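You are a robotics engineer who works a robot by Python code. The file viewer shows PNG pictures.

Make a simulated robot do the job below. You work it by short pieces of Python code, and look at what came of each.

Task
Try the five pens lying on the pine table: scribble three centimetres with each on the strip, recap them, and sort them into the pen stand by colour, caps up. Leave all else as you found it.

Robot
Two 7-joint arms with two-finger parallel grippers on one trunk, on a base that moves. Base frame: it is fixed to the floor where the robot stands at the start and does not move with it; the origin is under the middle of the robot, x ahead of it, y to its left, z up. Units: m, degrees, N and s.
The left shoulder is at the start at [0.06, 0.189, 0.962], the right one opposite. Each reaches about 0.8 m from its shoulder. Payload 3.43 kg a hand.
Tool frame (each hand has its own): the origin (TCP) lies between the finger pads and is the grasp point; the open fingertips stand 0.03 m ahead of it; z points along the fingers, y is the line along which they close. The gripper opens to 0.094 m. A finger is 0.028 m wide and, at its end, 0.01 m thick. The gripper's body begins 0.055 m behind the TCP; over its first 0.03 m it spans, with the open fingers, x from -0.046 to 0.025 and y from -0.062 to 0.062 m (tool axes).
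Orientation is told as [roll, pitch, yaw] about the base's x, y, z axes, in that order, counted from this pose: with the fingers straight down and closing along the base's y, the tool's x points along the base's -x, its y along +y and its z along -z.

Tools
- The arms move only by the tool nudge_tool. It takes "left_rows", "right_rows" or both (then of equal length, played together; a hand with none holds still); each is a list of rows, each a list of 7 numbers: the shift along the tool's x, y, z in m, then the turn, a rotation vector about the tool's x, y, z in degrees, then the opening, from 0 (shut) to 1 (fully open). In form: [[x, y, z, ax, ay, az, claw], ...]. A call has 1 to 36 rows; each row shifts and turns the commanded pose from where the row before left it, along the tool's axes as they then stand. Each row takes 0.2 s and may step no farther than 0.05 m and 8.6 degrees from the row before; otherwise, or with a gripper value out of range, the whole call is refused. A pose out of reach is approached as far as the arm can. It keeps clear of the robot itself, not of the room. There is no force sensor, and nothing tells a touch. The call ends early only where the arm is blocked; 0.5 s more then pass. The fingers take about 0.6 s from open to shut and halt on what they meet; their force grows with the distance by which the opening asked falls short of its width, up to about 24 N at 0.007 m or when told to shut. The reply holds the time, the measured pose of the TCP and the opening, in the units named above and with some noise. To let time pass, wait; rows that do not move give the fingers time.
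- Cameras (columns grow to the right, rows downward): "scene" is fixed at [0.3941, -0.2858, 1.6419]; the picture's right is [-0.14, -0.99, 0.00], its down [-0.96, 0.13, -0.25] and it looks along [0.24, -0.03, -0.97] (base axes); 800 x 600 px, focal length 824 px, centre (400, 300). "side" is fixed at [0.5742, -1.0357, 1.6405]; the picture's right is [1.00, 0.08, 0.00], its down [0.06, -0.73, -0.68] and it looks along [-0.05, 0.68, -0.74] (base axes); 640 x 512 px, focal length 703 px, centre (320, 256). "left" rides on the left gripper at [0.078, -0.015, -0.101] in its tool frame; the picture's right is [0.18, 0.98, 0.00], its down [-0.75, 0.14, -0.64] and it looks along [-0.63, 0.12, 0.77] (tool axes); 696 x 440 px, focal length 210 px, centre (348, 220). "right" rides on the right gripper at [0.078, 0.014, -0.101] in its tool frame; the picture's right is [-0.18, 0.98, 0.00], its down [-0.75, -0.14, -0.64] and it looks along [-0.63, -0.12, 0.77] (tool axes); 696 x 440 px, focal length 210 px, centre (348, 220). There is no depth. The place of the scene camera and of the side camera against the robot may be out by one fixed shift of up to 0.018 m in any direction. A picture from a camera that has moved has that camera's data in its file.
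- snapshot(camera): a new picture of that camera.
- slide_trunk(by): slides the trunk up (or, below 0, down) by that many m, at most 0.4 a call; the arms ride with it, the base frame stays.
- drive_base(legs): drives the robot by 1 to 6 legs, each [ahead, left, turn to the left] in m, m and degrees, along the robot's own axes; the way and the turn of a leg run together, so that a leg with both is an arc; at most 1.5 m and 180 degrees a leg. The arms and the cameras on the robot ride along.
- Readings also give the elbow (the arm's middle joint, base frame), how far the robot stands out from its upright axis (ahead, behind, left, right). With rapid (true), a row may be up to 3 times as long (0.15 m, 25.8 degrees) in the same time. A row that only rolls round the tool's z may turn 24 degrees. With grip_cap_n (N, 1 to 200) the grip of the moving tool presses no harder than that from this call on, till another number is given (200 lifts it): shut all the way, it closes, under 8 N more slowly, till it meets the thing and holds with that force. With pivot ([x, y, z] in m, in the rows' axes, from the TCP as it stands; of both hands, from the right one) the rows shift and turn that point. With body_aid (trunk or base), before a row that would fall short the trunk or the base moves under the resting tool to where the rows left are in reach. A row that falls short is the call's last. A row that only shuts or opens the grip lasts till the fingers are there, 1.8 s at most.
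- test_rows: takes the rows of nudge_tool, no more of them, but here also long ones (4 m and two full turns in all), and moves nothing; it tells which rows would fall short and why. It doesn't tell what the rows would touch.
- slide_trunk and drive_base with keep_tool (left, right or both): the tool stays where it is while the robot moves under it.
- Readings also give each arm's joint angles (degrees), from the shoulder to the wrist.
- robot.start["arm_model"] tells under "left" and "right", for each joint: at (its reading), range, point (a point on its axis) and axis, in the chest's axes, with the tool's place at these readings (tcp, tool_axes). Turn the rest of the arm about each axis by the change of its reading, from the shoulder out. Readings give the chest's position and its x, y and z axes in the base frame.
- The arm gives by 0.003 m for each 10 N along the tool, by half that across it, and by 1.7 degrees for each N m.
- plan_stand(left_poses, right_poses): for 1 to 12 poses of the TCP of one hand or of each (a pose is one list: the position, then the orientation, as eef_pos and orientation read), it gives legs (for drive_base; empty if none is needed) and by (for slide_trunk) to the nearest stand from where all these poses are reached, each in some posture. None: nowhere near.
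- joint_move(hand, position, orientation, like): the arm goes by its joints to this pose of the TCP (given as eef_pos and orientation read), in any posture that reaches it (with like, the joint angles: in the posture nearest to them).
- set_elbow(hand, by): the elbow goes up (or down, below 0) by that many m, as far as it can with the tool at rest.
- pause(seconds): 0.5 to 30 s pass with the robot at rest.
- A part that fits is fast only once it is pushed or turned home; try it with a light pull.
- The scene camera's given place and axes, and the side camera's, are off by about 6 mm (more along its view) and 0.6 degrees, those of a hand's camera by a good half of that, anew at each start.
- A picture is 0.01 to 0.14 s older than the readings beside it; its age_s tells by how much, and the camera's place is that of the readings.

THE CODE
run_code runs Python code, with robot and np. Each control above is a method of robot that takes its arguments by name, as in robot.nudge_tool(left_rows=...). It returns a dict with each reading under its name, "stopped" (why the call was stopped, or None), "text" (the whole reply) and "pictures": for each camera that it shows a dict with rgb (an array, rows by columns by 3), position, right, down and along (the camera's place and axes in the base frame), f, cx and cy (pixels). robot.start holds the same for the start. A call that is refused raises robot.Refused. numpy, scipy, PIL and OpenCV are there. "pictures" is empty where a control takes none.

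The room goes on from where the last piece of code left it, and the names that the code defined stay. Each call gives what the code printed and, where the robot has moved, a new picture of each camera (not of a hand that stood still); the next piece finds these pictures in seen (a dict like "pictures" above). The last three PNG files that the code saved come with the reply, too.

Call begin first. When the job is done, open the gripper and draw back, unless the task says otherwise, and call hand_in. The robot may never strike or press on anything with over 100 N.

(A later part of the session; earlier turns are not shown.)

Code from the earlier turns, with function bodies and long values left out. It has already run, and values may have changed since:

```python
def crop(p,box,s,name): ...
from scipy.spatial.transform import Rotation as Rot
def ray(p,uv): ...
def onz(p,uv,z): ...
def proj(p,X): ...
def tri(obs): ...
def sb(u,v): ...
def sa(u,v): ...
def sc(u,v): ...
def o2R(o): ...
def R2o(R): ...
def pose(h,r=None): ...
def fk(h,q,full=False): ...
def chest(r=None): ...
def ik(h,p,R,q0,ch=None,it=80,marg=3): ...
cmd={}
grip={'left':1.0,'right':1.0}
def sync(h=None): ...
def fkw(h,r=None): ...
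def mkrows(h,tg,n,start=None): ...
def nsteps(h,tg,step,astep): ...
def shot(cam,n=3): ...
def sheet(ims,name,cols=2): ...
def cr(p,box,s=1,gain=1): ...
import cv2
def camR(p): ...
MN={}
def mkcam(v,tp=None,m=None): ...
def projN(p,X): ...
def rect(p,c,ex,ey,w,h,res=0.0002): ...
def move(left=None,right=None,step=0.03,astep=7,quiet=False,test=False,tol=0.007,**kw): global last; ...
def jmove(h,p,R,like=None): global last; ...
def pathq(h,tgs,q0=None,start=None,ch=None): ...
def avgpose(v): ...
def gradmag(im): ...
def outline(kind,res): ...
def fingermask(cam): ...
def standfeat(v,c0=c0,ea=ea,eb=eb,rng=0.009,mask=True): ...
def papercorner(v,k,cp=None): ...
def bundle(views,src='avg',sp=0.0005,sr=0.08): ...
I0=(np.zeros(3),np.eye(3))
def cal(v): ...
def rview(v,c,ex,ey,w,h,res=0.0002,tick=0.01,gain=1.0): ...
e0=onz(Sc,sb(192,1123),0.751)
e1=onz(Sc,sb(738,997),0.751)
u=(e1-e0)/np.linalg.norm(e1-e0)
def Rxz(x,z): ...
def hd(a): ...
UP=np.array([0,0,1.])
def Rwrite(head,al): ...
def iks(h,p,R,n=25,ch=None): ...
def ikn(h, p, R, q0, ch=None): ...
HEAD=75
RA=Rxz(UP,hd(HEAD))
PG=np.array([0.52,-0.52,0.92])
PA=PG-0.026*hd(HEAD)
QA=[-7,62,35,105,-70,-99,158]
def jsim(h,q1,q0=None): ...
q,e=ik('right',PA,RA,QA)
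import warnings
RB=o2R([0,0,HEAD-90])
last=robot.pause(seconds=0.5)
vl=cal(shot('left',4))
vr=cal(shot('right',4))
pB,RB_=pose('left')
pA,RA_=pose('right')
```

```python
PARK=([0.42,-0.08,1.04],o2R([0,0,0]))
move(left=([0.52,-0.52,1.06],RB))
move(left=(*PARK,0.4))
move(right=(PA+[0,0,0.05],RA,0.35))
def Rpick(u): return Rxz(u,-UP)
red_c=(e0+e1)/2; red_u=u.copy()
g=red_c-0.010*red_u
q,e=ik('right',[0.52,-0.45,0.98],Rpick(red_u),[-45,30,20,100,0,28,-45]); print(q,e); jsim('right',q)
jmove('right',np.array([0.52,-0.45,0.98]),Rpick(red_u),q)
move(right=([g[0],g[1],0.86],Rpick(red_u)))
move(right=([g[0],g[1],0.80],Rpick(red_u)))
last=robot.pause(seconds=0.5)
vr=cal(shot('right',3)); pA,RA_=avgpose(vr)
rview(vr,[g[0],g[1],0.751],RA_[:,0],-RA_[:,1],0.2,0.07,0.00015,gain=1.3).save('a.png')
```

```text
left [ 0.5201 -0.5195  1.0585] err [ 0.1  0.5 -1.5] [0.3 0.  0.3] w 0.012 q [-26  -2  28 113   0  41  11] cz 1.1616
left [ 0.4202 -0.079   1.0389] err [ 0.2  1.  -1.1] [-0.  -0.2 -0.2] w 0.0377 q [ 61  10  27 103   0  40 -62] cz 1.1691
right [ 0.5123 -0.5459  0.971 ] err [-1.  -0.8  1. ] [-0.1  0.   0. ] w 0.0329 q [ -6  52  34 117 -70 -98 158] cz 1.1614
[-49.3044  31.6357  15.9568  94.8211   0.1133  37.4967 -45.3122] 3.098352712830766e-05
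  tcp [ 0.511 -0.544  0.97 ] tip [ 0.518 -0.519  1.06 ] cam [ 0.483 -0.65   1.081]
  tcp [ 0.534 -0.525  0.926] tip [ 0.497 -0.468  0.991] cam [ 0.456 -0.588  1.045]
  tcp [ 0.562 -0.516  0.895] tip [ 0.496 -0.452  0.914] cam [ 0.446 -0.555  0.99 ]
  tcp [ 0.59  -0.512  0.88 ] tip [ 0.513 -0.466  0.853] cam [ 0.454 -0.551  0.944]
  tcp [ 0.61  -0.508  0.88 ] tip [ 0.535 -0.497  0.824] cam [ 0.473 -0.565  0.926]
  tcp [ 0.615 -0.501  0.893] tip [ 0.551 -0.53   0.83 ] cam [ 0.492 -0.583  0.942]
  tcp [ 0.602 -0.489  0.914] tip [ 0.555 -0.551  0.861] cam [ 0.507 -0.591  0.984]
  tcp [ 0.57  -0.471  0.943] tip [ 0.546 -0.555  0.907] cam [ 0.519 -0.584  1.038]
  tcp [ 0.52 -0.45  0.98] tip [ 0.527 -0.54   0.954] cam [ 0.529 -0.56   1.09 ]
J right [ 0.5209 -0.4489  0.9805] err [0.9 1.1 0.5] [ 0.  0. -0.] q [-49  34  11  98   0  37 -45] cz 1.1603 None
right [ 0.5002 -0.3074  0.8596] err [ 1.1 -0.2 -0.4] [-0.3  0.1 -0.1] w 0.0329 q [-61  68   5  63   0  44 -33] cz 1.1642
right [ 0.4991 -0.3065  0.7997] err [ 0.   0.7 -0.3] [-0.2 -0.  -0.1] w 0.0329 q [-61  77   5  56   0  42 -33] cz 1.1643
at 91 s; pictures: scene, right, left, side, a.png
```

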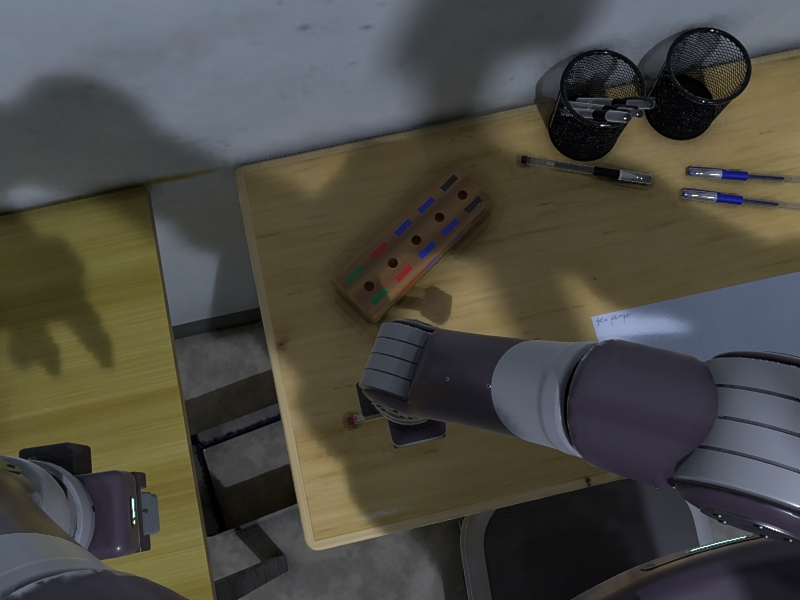

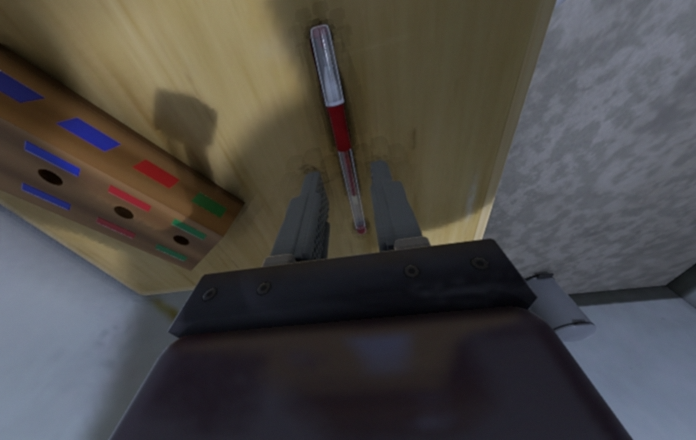

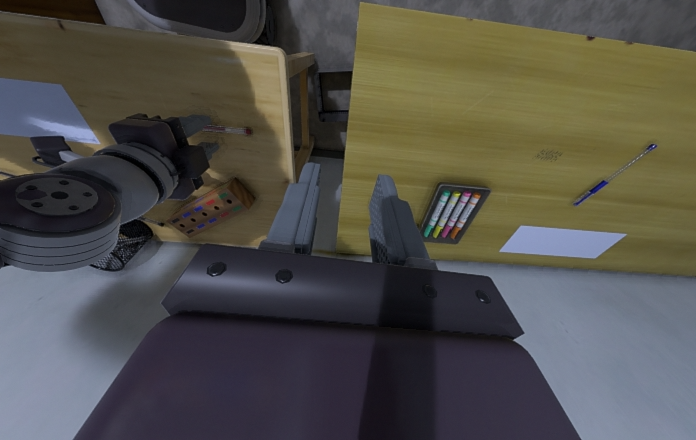

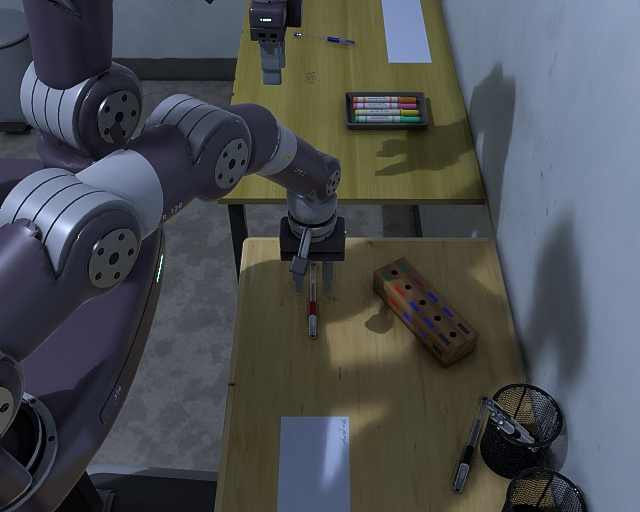

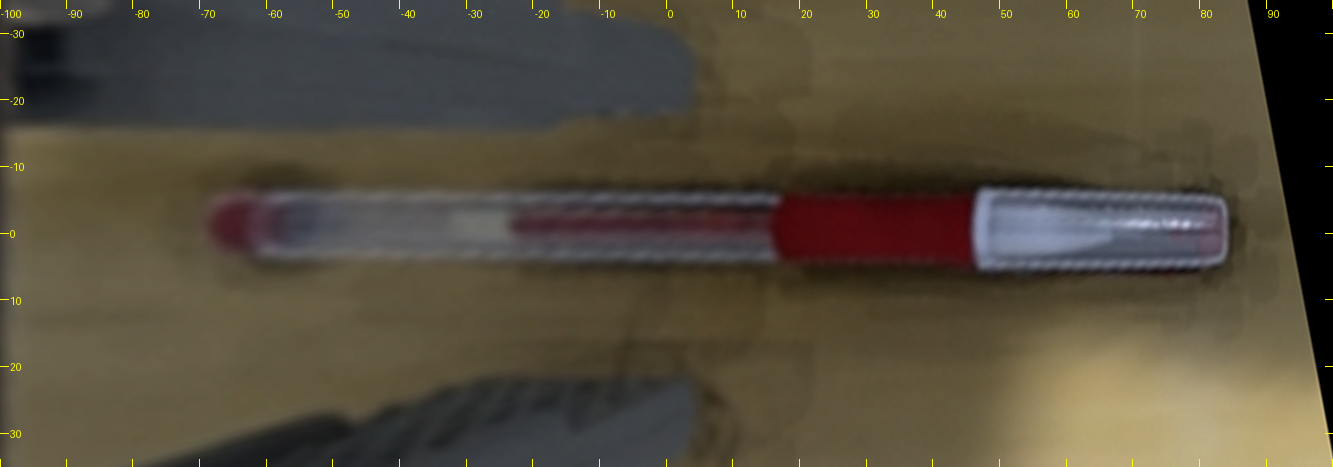

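```python
Rp=Rpick(red_u); gp=g+0.0007*Rp[:,1]; gp=gp+0.000*red_u
move(right=([gp[0],gp[1],0.781],Rp,0.25),step=0.01)
seq=[]
for z in np.arange(0.780,0.7739,-0.0005):
    r=move(right=([gp[0],gp[1],z],Rp),quiet=True)
    v=shot('right',2); seq.append((z,v))
    m_=MN['right']; R2=camR(v)@m_[1].T; p2=v['position']-R2@m_[0]
    print('%.4f'%z,((pose('right')[0]-cmd['right'][0])*1000).round(1),((p2-cmd['right'][0])*1000).round(1),((fkw('right')[0]-cmd['right'][0])*1000).round(1),r['right_joint angles'],r['chest position'],list(r['pictures']))
def gray(p): return cv2.cvtColor(p['rgb'],cv2.COLOR_RGB2GRAY).astype(np.float32)
def shift(a,b,box):
    x0,y0,x1,y1=box; A=cv2.GaussianBlur(gray(a),(0,0),0.8);B=cv2.GaussianBlur(gray(b),(0,0),0.8)
    W=np.array([[1,0,x0],[0,1,y0]],np.float32)
    cc,W=cv2.findTransformECC(A[y0:y1,x0:x1],B,W,cv2.MOTION_TRANSLATION,(3,60,1e-6),None,1)
    return W[:,2]-[x0,y0]
for z,v in seq: print('%.4f'%z,shift(seq[0][1],v,(10,150,110,230)).round(2))
```

```text
right [ 0.4983 -0.3069  0.7807] err [-0.1  0.4 -0.3] [-0.3 -0.  -0.1] w 0.0239 q [-62  81   5  53   0  41 -33] cz 1.1642
0.7800 [0.1 0.4 0.7] [-0.3 -1.5 -0.4] [-0.9 -0.   1.4] [-61.5, 80.6, 5.1, 53.1, 0.0, 41.1, -32.9] [0.1893, -0.577, 1.1642] []
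0.7795 [-0.7 -0.3 -0.4] [-0.6 -0.3 -0.7] [-0.7  0.3  1.3] [-61.5, 80.7, 5.1, 53.0, 0.0, 41.0, -32.8] [0.1893, -0.577, 1.1642] []
0.7790 [ 0.8 -0.1  0.8] [0.5 0.3 1.5] [-0.9 -0.   1.3] [-61.5, 80.8, 5.1, 52.9, 0.0, 41.1, -32.9] [0.1893, -0.577, 1.1642] []
0.7785 [ 0.8 -0.2  1.2] [0.5 0.3 2. ] [-0.9 -0.   1.8] [-61.5, 80.8, 5.1, 52.9, 0.0, 41.1, -32.9] [0.1893, -0.577, 1.1642] []
0.7780 [-0.2 -0.2  1.4] [-0.3  0.3 -1.6] [-1.  -0.3  0.8] [-61.5, 81.0, 5.1, 52.8, 0.0, 41.0, -32.8] [0.1893, -0.577, 1.1642] []
0.7775 [-0.2 -0.2  2. ] [-0.3  0.3 -1. ] [-0.7  0.3  2.2] [-61.5, 80.9, 5.1, 52.8, 0.0, 41.0, -32.8] [0.1893, -0.577, 1.1642] []
0.7770 [ 0.  -0.3  1.1] [0.8 0.  0.6] [-0.9  0.   1.3] [-61.5, 81.2, 5.0, 52.6, 0.0, 41.1, -32.9] [0.1893, -0.577, 1.1642] []
0.7765 [ 0.2 -1.3 -1. ] [0.  0.7 0.1] [-0.9 -0.   0.7] [-61.5, 81.4, 5.0, 52.4, 0.0, 41.1, -32.8] [0.1893, -0.577, 1.1642] []
0.7760 [ 0.2 -1.2 -0.5] [0.  0.7 0.6] [-0.9 -0.   1.2] [-61.5, 81.4, 5.0, 52.4, 0.0, 41.1, -32.8] [0.1893, -0.577, 1.1642] []
0.7755 [ 0.2 -1.3 -0. ] [0.  0.7 1.1] [-0.9 -0.   1.7] [-61.5, 81.4, 5.0, 52.4, 0.0, 41.1, -32.8] [0.1893, -0.577, 1.1642] []
0.7750 [-1.   0.3  0.6] [-1.1  1.2 -0.1] [-1.7  0.4  1.7] [-61.6, 81.5, 5.0, 52.3, 0.0, 41.1, -32.8] [0.1893, -0.577, 1.1642] []
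0.7745 [-0.8  0.6  0.1] [-0.7  1.3 -0.1] [-1.1 -0.4  0.8] [-61.5, 81.8, 4.9, 52.1, 0.0, 41.2, -32.9] [0.1892, -0.5771, 1.1642] []
0.7740 [-0.7  0.6  0.6] [0.4 0.8 0.2] [-1.  -0.   1.3] [-61.5, 81.8, 4.9, 52.1, 0.0, 41.1, -32.9] [0.1891, -0.5771, 1.1642] []
0.7800 [0. 0.]
0.7795 [-1.53  0.68]
0.7790 [-2.33  0.83]
0.7785 [-1.95  0.99]
0.7780 [-3.45  1.72]
0.7775 [-4.87  2.03]
0.7770 [-5.42  2.55]
0.7765 [-6.99  3.63]
0.7760 [-8.51  4.04]
0.7755 [-8.49  4.1 ]
0.7750 [-9.64  4.79]
0.7745 [-11.53   5.08]
0.7740 [-11.84   5.76]
at 97 s; pictures: scene, right, side
```

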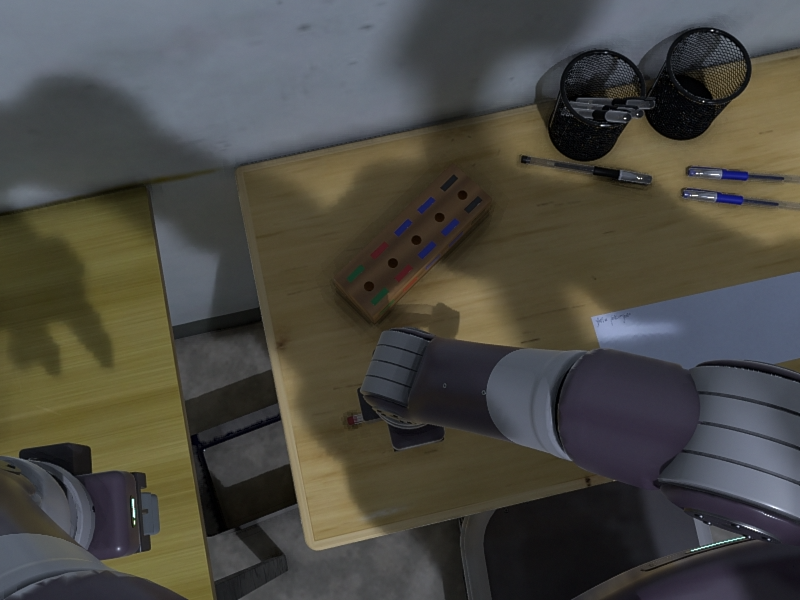

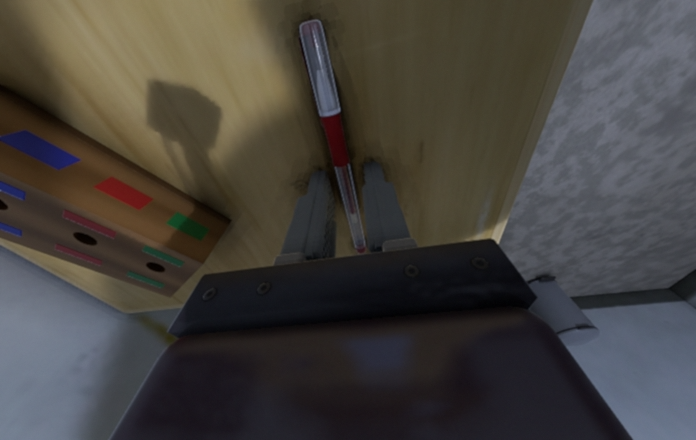

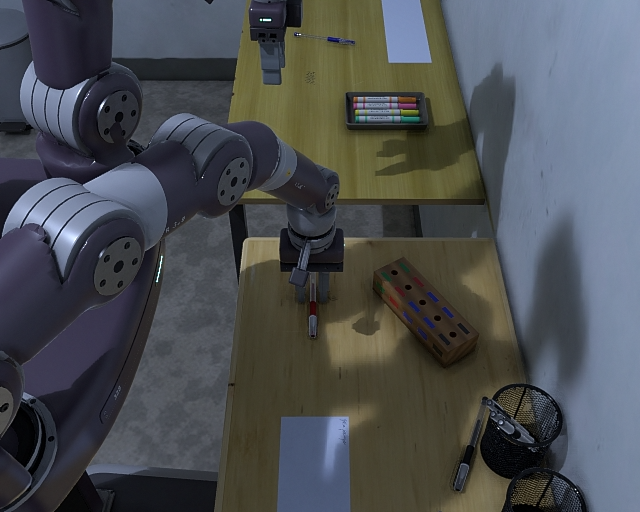

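```python
for z in [0.774,0.7735,0.773,0.7725,0.772]:
    r=move(right=([gp[0],gp[1],z],Rp),quiet=True); v0=shot('right',1); t=r['time']
    last=r=robot.pause(seconds=0.6)
    v=shot('right',2); seq.append((z,v))
    print('%.4f'%z,t,((pose('right')[0]-cmd['right'][0])*1000).round(1),((fkw('right')[0]-cmd['right'][0])*1000).round(1),r['right_joint angles'],r['chest position'],shift(seq[0][1],v0,(10,150,110,230)).round(2),shift(seq[0][1],v,(10,150,110,230)).round(2))
cr(v,(270,120,430,260),6,1.8).save('a.png')
```

```text
0.7740 96.9 [-0.7  0.6  0.6] [-0.7  0.6  2.2] [-61.5, 81.7, 4.9, 52.1, 0.0, 41.1, -32.9] [0.1891, -0.5771, 1.1642] [-11.86   5.76] [-11.86   5.77]
0.7735 97.8 [-0.4  0.6  1.1] [-1.   0.1  1.7] [-61.5, 81.9, 4.8, 52.0, 0.0, 41.2, -33.0] [0.1889, -0.5773, 1.1639] [-11.87   5.75] [-11.34   5.74]
0.7730 98.7 [-0.4  0.6  1.6] [-1.3  0.4  2.2] [-61.5, 82.0, 4.8, 51.8, 0.1, 41.3, -33.0] [0.1886, -0.5775, 1.164] [-11.29   5.72] [-11.29   5.73]
0.7725 99.6 [-0.4  0.6  2.1] [-1.3  0.4  2.6] [-61.5, 82.0, 4.8, 51.8, 0.1, 41.3, -33.0] [0.1886, -0.5775, 1.1639] [-11.29   5.74] [-11.28   5.73]
0.7720 100.5 [-0.4  0.6  2.6] [-1.3  0.4  3.1] [-61.5, 82.0, 4.8, 51.8, 0.1, 41.3, -33.0] [0.1886, -0.5775, 1.1639] [-11.22   5.75] [-11.26   5.76]
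at 101 s; pictures: scene, side, a.png
```

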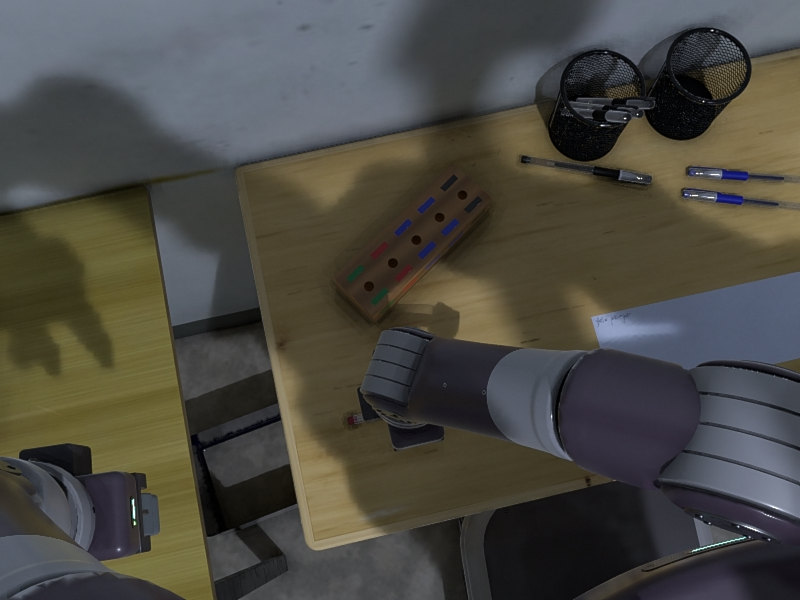

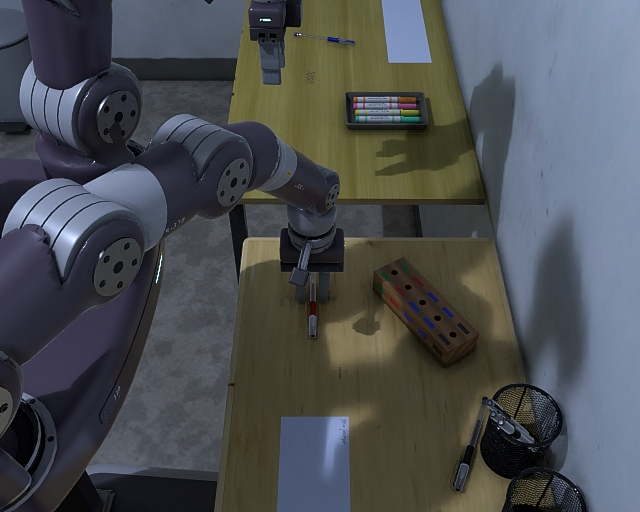

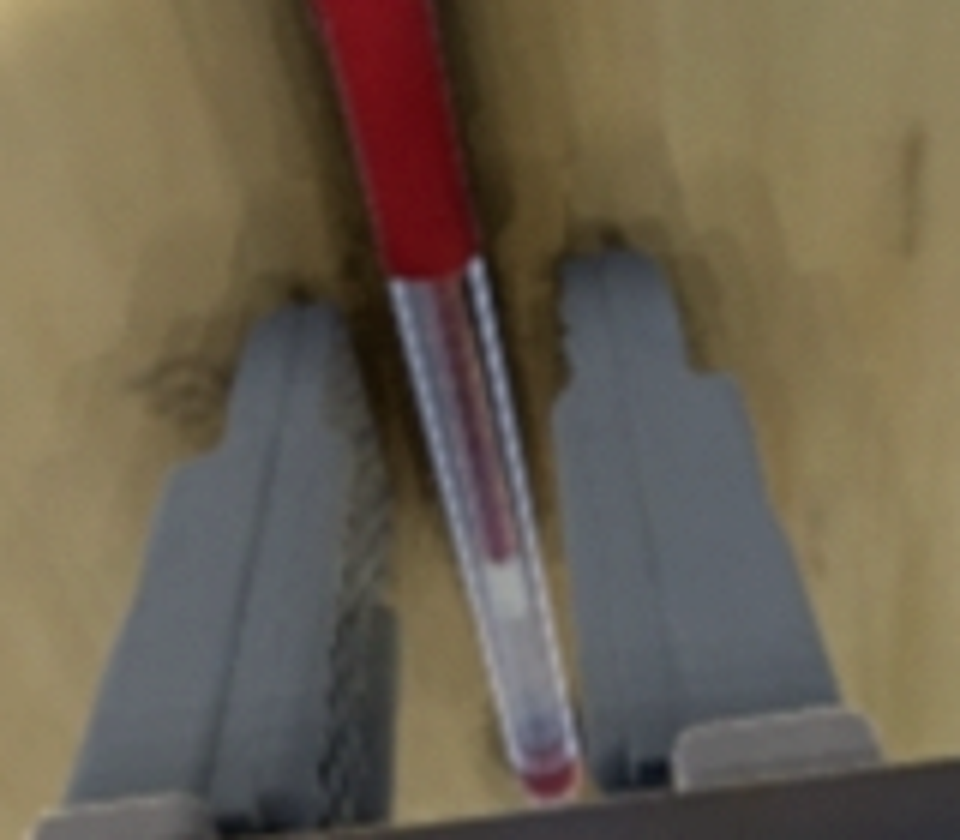

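```python
def setgrip(h,g,n=1,**kw):
    global last
    last=robot.nudge_tool(**{h+'_rows':[[0,0,0,0,0,0,float(g)]]*n},**kw); grip[h]=g
    if last['stopped']: print(last['text'])
    return last[h+'_grip_width']
move(right=([gp[0],gp[1],0.775],Rp)); robot.pause(seconds=0.5)
print(setgrip('right',0.13),setgrip('right',0.0,2))
move(right=([gp[0],gp[1],0.80],Rp),step=0.01)
last=robot.pause(seconds=0.5)
def toolview(v):
    return mkcam(v,I0)
vr=shot('right',3)
rview(toolview(vr),[0.02,0,0.0235],[1,0,0],[0,-1,0],0.16,0.04,0.000125,gain=1.4).save('a.png')
```

```text
right [ 0.498  -0.3067  0.7746] err [-0.4  0.6 -0.4] [-0.2 -0.  -0.1] w 0.0237 q [-62  82   5  52   0  41 -33] cz 1.1639
0.0118 0.008
right [ 0.4984 -0.3071  0.8001] err [0.  0.2 0.1] [-0.3  0.1 -0.1] w 0.008 q [-62  77   6  56   0  42 -33] cz 1.1639
at 105 s; pictures: scene, right, side, a.png
```

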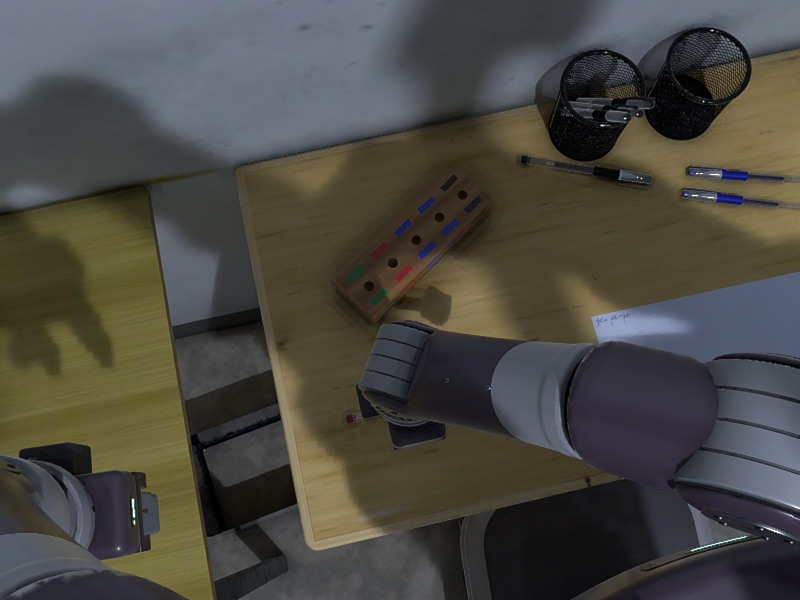

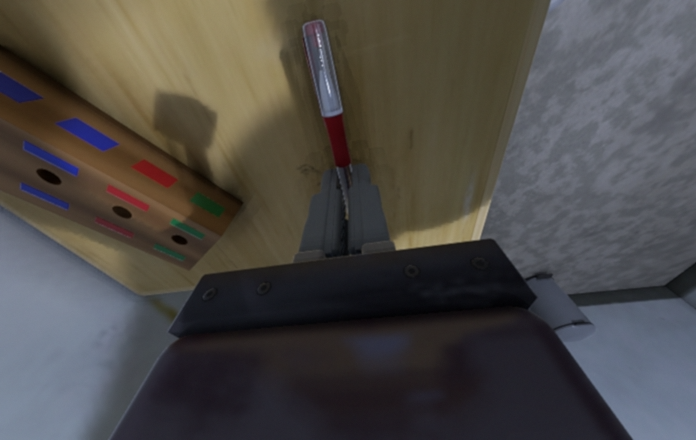

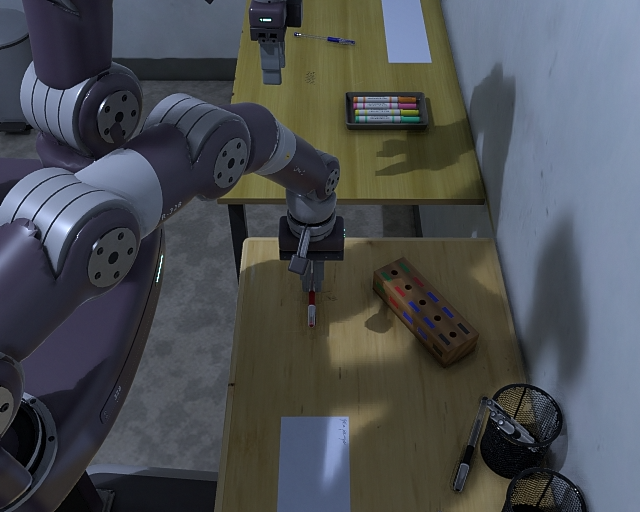

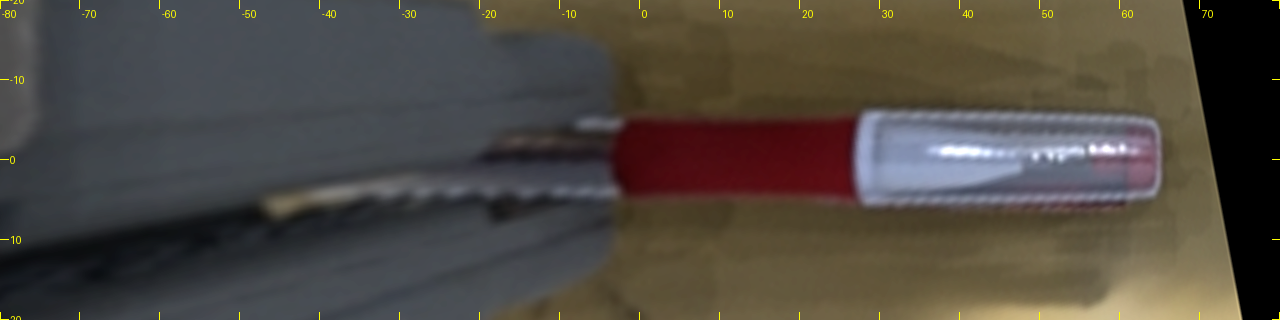

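```python
move(right=([gp[0],gp[1],0.88],Rp))
move(right=([0.52,-0.45,0.98],Rp))
jmove('right',PA+[0,0,0.05],RA,[-6,52,34,117,-70,-98,158])
move(right=(PA,RA))
move(left=([0.52,-0.50,1.075],RB,0.35))
move(left=([0.52,-0.522,1.05],RB,0.35))
last=robot.pause(seconds=0.5)
vl=cal(shot('left',4));vr=cal(shot('right',4))
sheet([cr(vl,(280,90,420,240),5,1.3),cr(vr,(270,0,410,200),4,1.3)],'a.png')
def penviews(vl,vr,c=None,w=0.12,h=0.04,gain=1.4):
    pA,RA_=cmd['right']; c=pA+RA_@[0.05,0,0.0235] if c is None else c
    return [rview(vl,c,RA_[:,0],RA_[:,2],w,h,0.0001,gain=gain),rview(vr,c,RA_[:,0],-RA_[:,1],w,h,0.0001,gain=gain)]
sheet(penviews(vl,vr),'b.png',1)
```

```text
right [ 0.4973 -0.3076  0.8806] err [-1.1 -0.3  0.6] [-0.2  0.2 -0. ] w 0.008 q [-62  65   6  64   0  46 -33] cz 1.1639
right [ 0.5178 -0.4487  0.9795] err [-2.2  1.3 -0.5] [-0.1  0.2 -0. ] w 0.008 q [-50  33  14  96   0  37 -45] cz 1.1643
Traceback (most recent call last):
  File "code25", line 4, in <module>
    jmove('right',PA+[0,0,0.05],RA,[-6,52,34,117,-70,-98,158])
    ~~~~~^^^^^^^^^^^^^^^^^^^^^^^^^^^^^^^^^^^^^^^^^^^^^^^^^^^^^
  File "code11", line 27, in jmove
    r=robot.joint_move(hand=h,position=[float(x) for x in p],orientation=[float(x) for x in R2o(R)],like=[float(x) for x in like]); last=r
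Refused: it found no way there; nothing moved
at 108 s; pictures: scene, right, side
```

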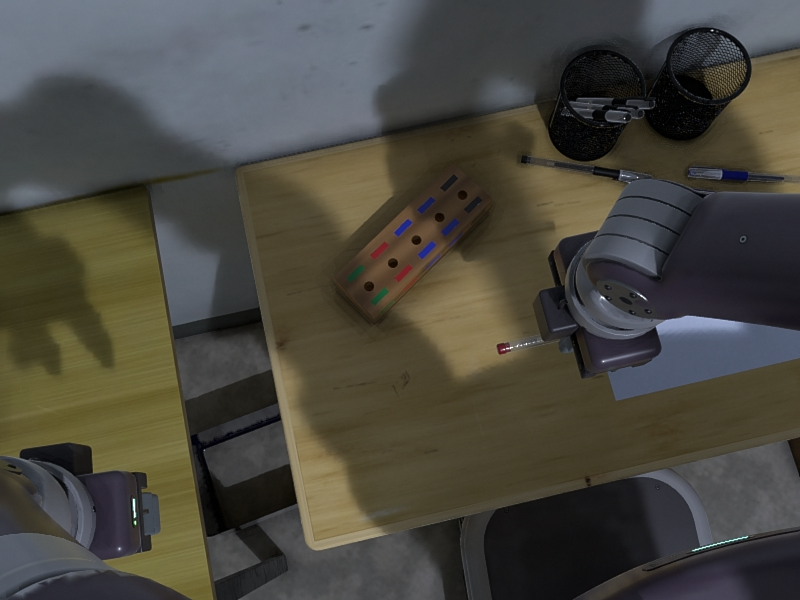

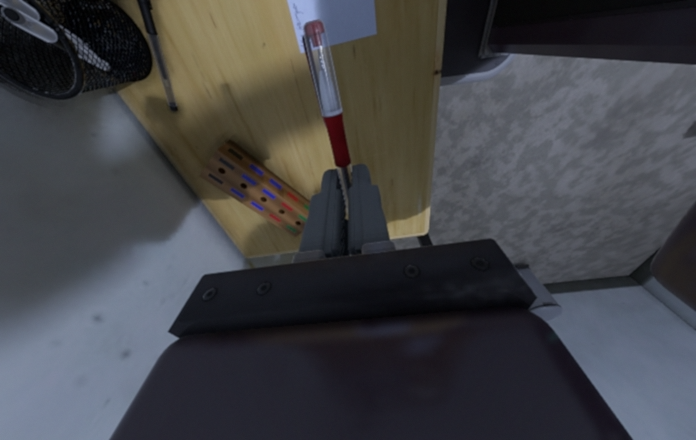

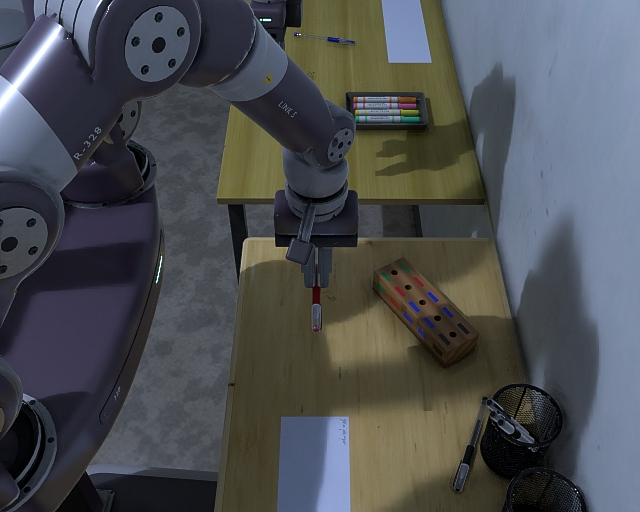

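```python
def fkq(h,q):
    X,T=fk(h,q);cp,cR=chest();return cR@X+cp,cR@T
def jvia(h,p,R,like,zmid=None,n=2):
    q0=np.array(last[h+'_joint angles']);q1,e=ik(h,p,R,like); assert e<1e-3,(q1,e)
    p0=cmd[h][0]
    for i in range(1,n):
        s=i/n; qm=q0+(q1-q0)*s; X,T=fkq(h,qm); X[2]=max(X[2],zmid or p0[2]+(p[2]-p0[2])*s)
        qm,e=ik(h,X,T,qm); print('via',X,qm.round(),round(e,4)); jmove(h,X,T,qm)
    return jmove(h,p,R,q1)
jvia('right',PA+[0,0,0.03],RA,[-6,52,34,117,-70,-98,158],zmid=0.97)
move(right=(PA,RA))
move(left=([0.52,-0.50,1.075],RB,0.35))
move(left=([0.52,-0.522,1.05],RB,0.35))
last=robot.pause(seconds=0.5)
vl=cal(shot('left',4));vr=cal(shot('right',4))
sheet([cr(vl,(280,90,420,240),5,1.3),cr(vr,(270,0,410,200),4,1.3)],'a.png')
def penviews(vl,vr,c=None,w=0.12,h=0.04,gain=1.4):
    pA,RA_=cmd['right']; c=pA+RA_@[0.05,0,0.0235] if c is None else c
    return [rview(vl,c,RA_[:,0],RA_[:,2],w,h,0.0001,gain=gain),rview(vr,c,RA_[:,0],-RA_[:,1],w,h,0.0001,gain=gain)]
sheet(penviews(vl,vr),'b.png',1)
```

```text
via [ 0.6121 -0.5049  0.97  ] [-28.  32.  15. 115. -51. -22.  73.] 0.0
Traceback (most recent call last):
  File "code26", line 11, in <module>
    jvia('right',PA+[0,0,0.03],RA,[-6,52,34,117,-70,-98,158],zmid=0.97)
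    ~~~~^^^^^^^^^^^^^^^^^^^^^^^^^^^^^^^^^^^^^^^^^^^^^^^^^^^^^^^^^^^^^^^
  File "code26", line 9, in jvia
    qm,e=ik(h,X,T,qm); print('via',X,qm.round(),round(e,4)); jmove(h,X,T,qm)
                                                             ~~~~~^^^^^^^^^^
  File "code11", line 27, in jmove
    r=robot.joint_move(hand=h,position=[float(x) for x in p],orientation=[float(x) for x in R2o(R)],like=[float(x) for x in like]); last=r
Refused: it found no way there; nothing moved
at 108 s; pictures: scene, side
```

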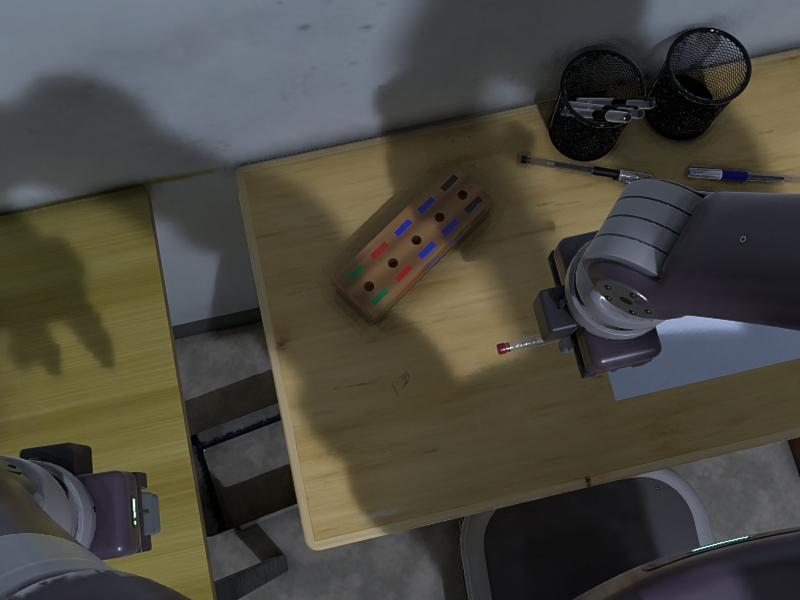

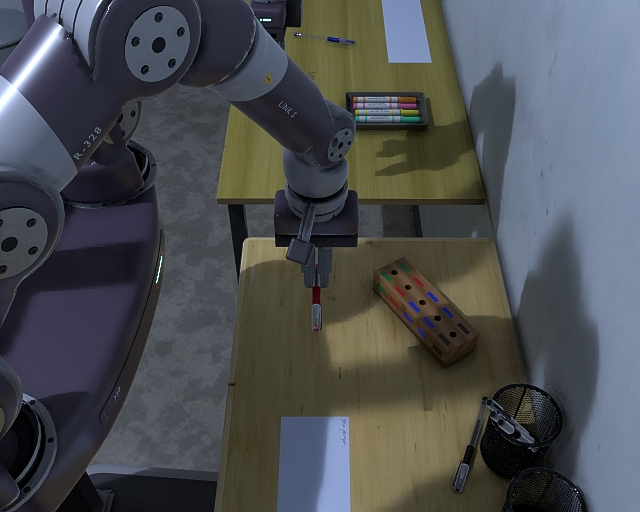

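```python
q0=np.array(last['right_joint angles'])
for d6 in [0,-15,-30,-60]:
    q=q0+[0,0,0,0,0,d6,0]; X,T=fkq('right',q); X=X+[0,0,0.005]
    try: jmove('right',X,T,q)
    except robot.Refused as e: print(d6,X,'refused',e)
```

```text
J right [ 0.5174 -0.4478  0.9858] err [ 0.1 -0.3 -0.6] [0.1 0.1 0.1] q [-50  32  14  96   0  38 -44] cz 1.1643 None
J right [ 0.5509 -0.4069  0.9941] err [-0.5 -0.2  0.9] [ 0.1 -0.   0.1] q [-50  31  15  95   0  23 -44] cz 1.1643 None
J right [ 0.5835 -0.3686  1.015 ] err [0.1 0.2 1.5] [-0.1  0.2 -0.1] q [-50  31  17  94  -1   9 -43] cz 1.1643 None
J right [ 0.6317 -0.3111  1.0873] err [-0.2 -0.  -0.9] [-0.3 -0.1  0.1] q [-50  29  20  92   0 -20 -45] cz 1.1643 None
at 112 s; pictures: scene, right, side
```

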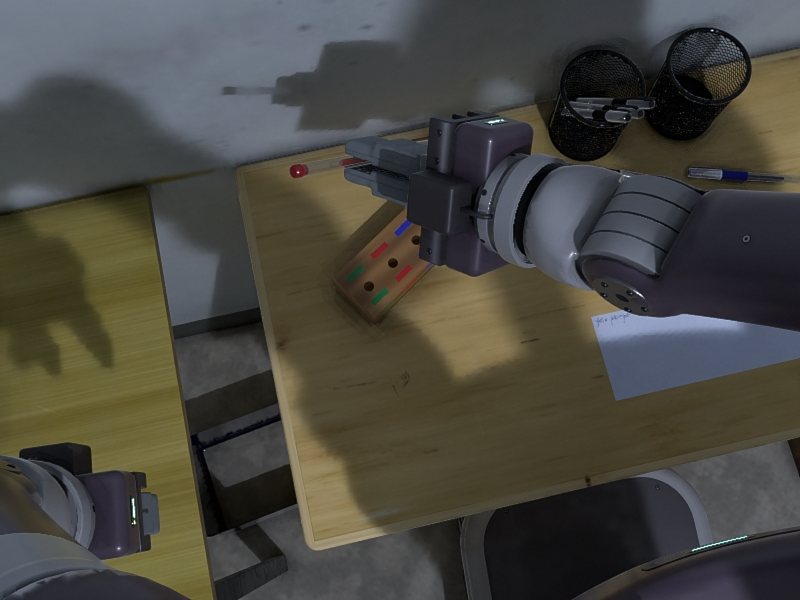

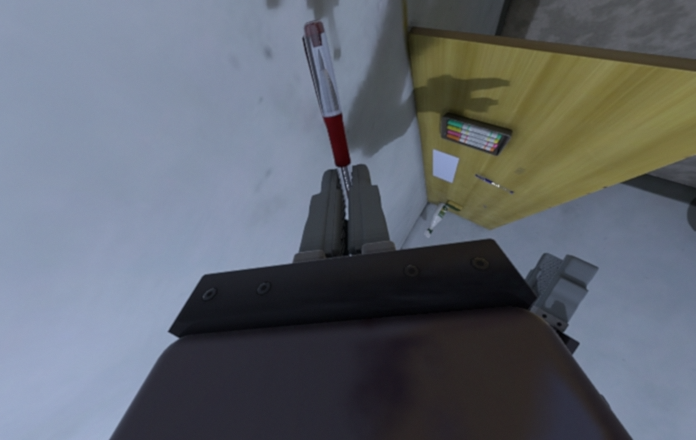

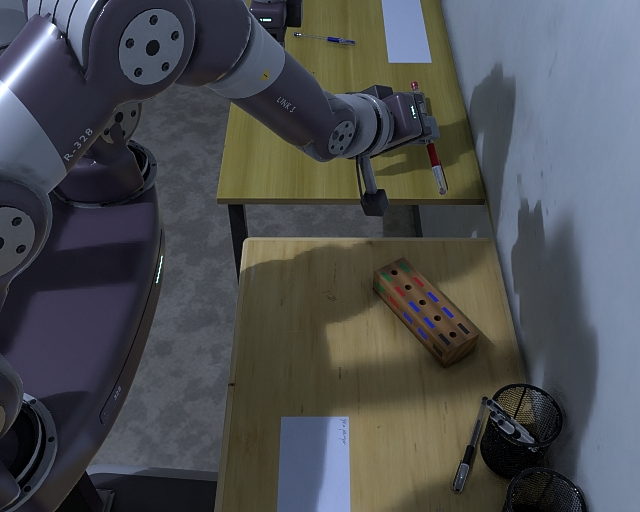

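```python
def runpath(h,poses,step=0.03,astep=7,test=False,quiet=False,**kw):
    global last
    rows=[];st=cmd[h];marks=[]
    for tg in poses:
        n=max(1,int(np.ceil(np.linalg.norm(np.array(tg[0])-st[0])/step-1e-9)),int(np.ceil(np.degrees(Rot.from_matrix(st[1].T@tg[1]).magnitude())/astep-1e-9)))
        rows+=mkrows(h,(np.array(tg[0],float),tg[1]),n,start=st); st=(np.array(tg[0],float),tg[1])
    for i in range(0,len(rows),36):
        if test:
            print(robot.test_rows(**{h+'_rows':rows[:36]})['text']); return
        r=robot.nudge_tool(**{h+'_rows':rows[i:i+36]},**kw); last=r
        if r['stopped'] or 'short' in r['text']:
            print(r['stopped'],r['text']); sync(h); raise RuntimeError('stopped')
    cmd[h]=st; p,R=pose(h); e=(p-st[0])*1000; ea_=np.degrees(Rot.from_matrix(R@st[1].T).as_rotvec())
    if not quiet: print(h,p,'err',e.round(1),ea_.round(1),'w',r[h+'_grip_width'],'q',np.round(r[h+'_joint angles']).astype(int),'cz',r['chest position'][2])
    if np.linalg.norm(e)>7 or np.linalg.norm(ea_)>2: print(r['text']); raise RuntimeError('fell short')
    return r
def jpath(h,p,R,like,n=8):
    q0=np.array(last[h+'_joint angles']);q1,e=ik(h,p,R,like); assert e<1e-3,(q1,e)
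    p0=cmd[h][0]; out=[]
    for i in range(1,n):
        s=i/n; X,T=fkq(h,q0+(q1-q0)*s); out.append((p0+(np.array(p)-p0)*s,T))
    return out+[(np.array(p,float),R)]
ps=jpath('right',PA,RA,QA); pathq('right',ps); runpath('right',ps,test=True)
```

```text
[ 0.6171 -0.3403  1.0672] [-38. -53.  94.] [-49.  26.  25.  99.  -1. -31. -25.] maxerr 0.0001 min|j6| 22
   [ 0.6023 -0.3696  1.0462] [ -5. -62.  57.] [-46.  24.  29. 104.  -7. -40.   1.] maxerr 0.0001 min|j6| 32
   [ 0.5874 -0.3988  1.0251] [ 38. -56.  12.] [-42.  24.  32. 109. -16. -50.  27.] maxerr 0.0001 min|j6| 41
   [ 0.5726 -0.4281  1.0041] [ 60. -35. -11.] [-37.  26.  35. 113. -26. -60.  54.] maxerr 0.0001 min|j6| 50
   [ 0.5578 -0.4573  0.9831] [ 69.  -8. -20.] [-29.  31.  37. 114. -37. -70.  80.] maxerr 0.0001 min|j6| 61
   [ 0.5429 -0.4866  0.9621] [ 73.  22. -25.] [-21.  39.  38. 113. -48. -81. 106.] maxerr 0.0001 min|j6| 71
   [ 0.5281 -0.5159  0.941 ] [ 74.  55. -28.] [-13.  49.  38. 110. -60. -90. 131.] maxerr 0.0001 min|j6| 81
   [ 0.5133 -0.5451  0.92  ] [105.  90.   0.] [ -6.  62.  37. 105. -71. -99. 157.] maxerr 0.0001 min|j6| 91
every row is in reach
at 112 s; pictures: scene, side
```

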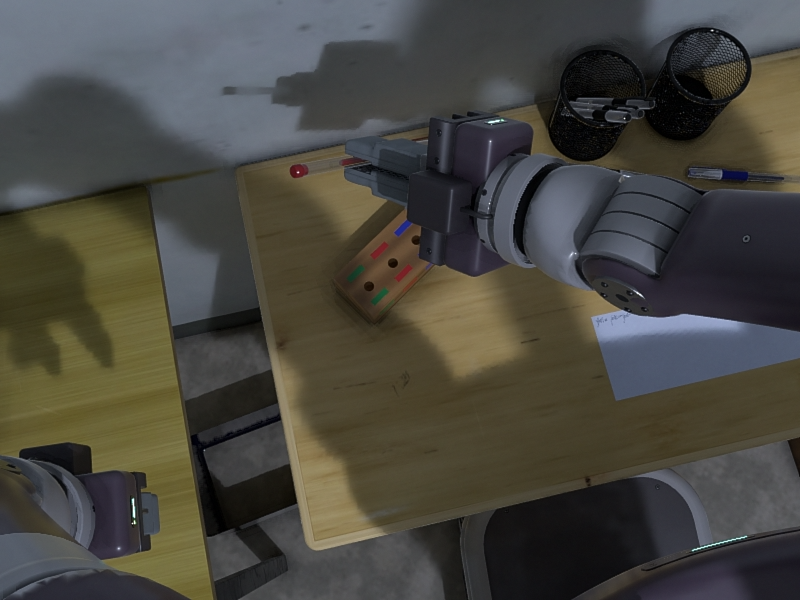

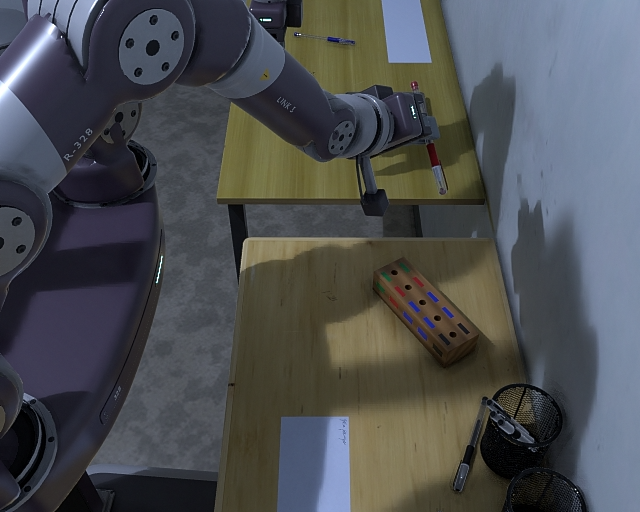

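```python
runpath('right',ps)
move(left=([0.52,-0.50,1.075],RB,0.35))
move(left=([0.52,-0.522,1.05],RB,0.35))
last=robot.pause(seconds=0.5)
vl=cal(shot('left',4));vr=cal(shot('right',4))
sheet([cr(vl,(280,90,420,240),5,1.3),cr(vr,(270,0,410,200),4,1.3)],'a.png')
def penviews(vl,vr,c=None,w=0.12,h=0.04,gain=1.4):
    pA,RA_=cmd['right']; c=pA+RA_@[0.05,0,0.0235] if c is None else c
    return [rview(vl,c,RA_[:,0],RA_[:,2],w,h,0.0001,gain=gain),rview(vr,c,RA_[:,0],-RA_[:,1],w,h,0.0001,gain=gain)]
sheet(penviews(vl,vr),'b.png',1)
```

```text
right [ 0.5135 -0.5452  0.9195] err [ 0.2 -0.1 -0.5] [-0.2  0.  -0.1] w 0.008 q [ -6  62  35 107 -70 -99 157] cz 1.1625
left [ 0.5204 -0.4992  1.0758] err [0.4 0.8 0.8] [0.2 0.1 0.1] w 0.0326 q [-22  -4  30 113   0  42   7] cz 1.1732
left [ 0.5204 -0.5237  1.0485] err [ 0.4 -1.7 -1.5] [0.1 0.2 0.1] w 0.0326 q [-26  -2  32 112   0  38  11] cz 1.1654
at 124 s; pictures: scene, right, left, side, a.png, b.png
```

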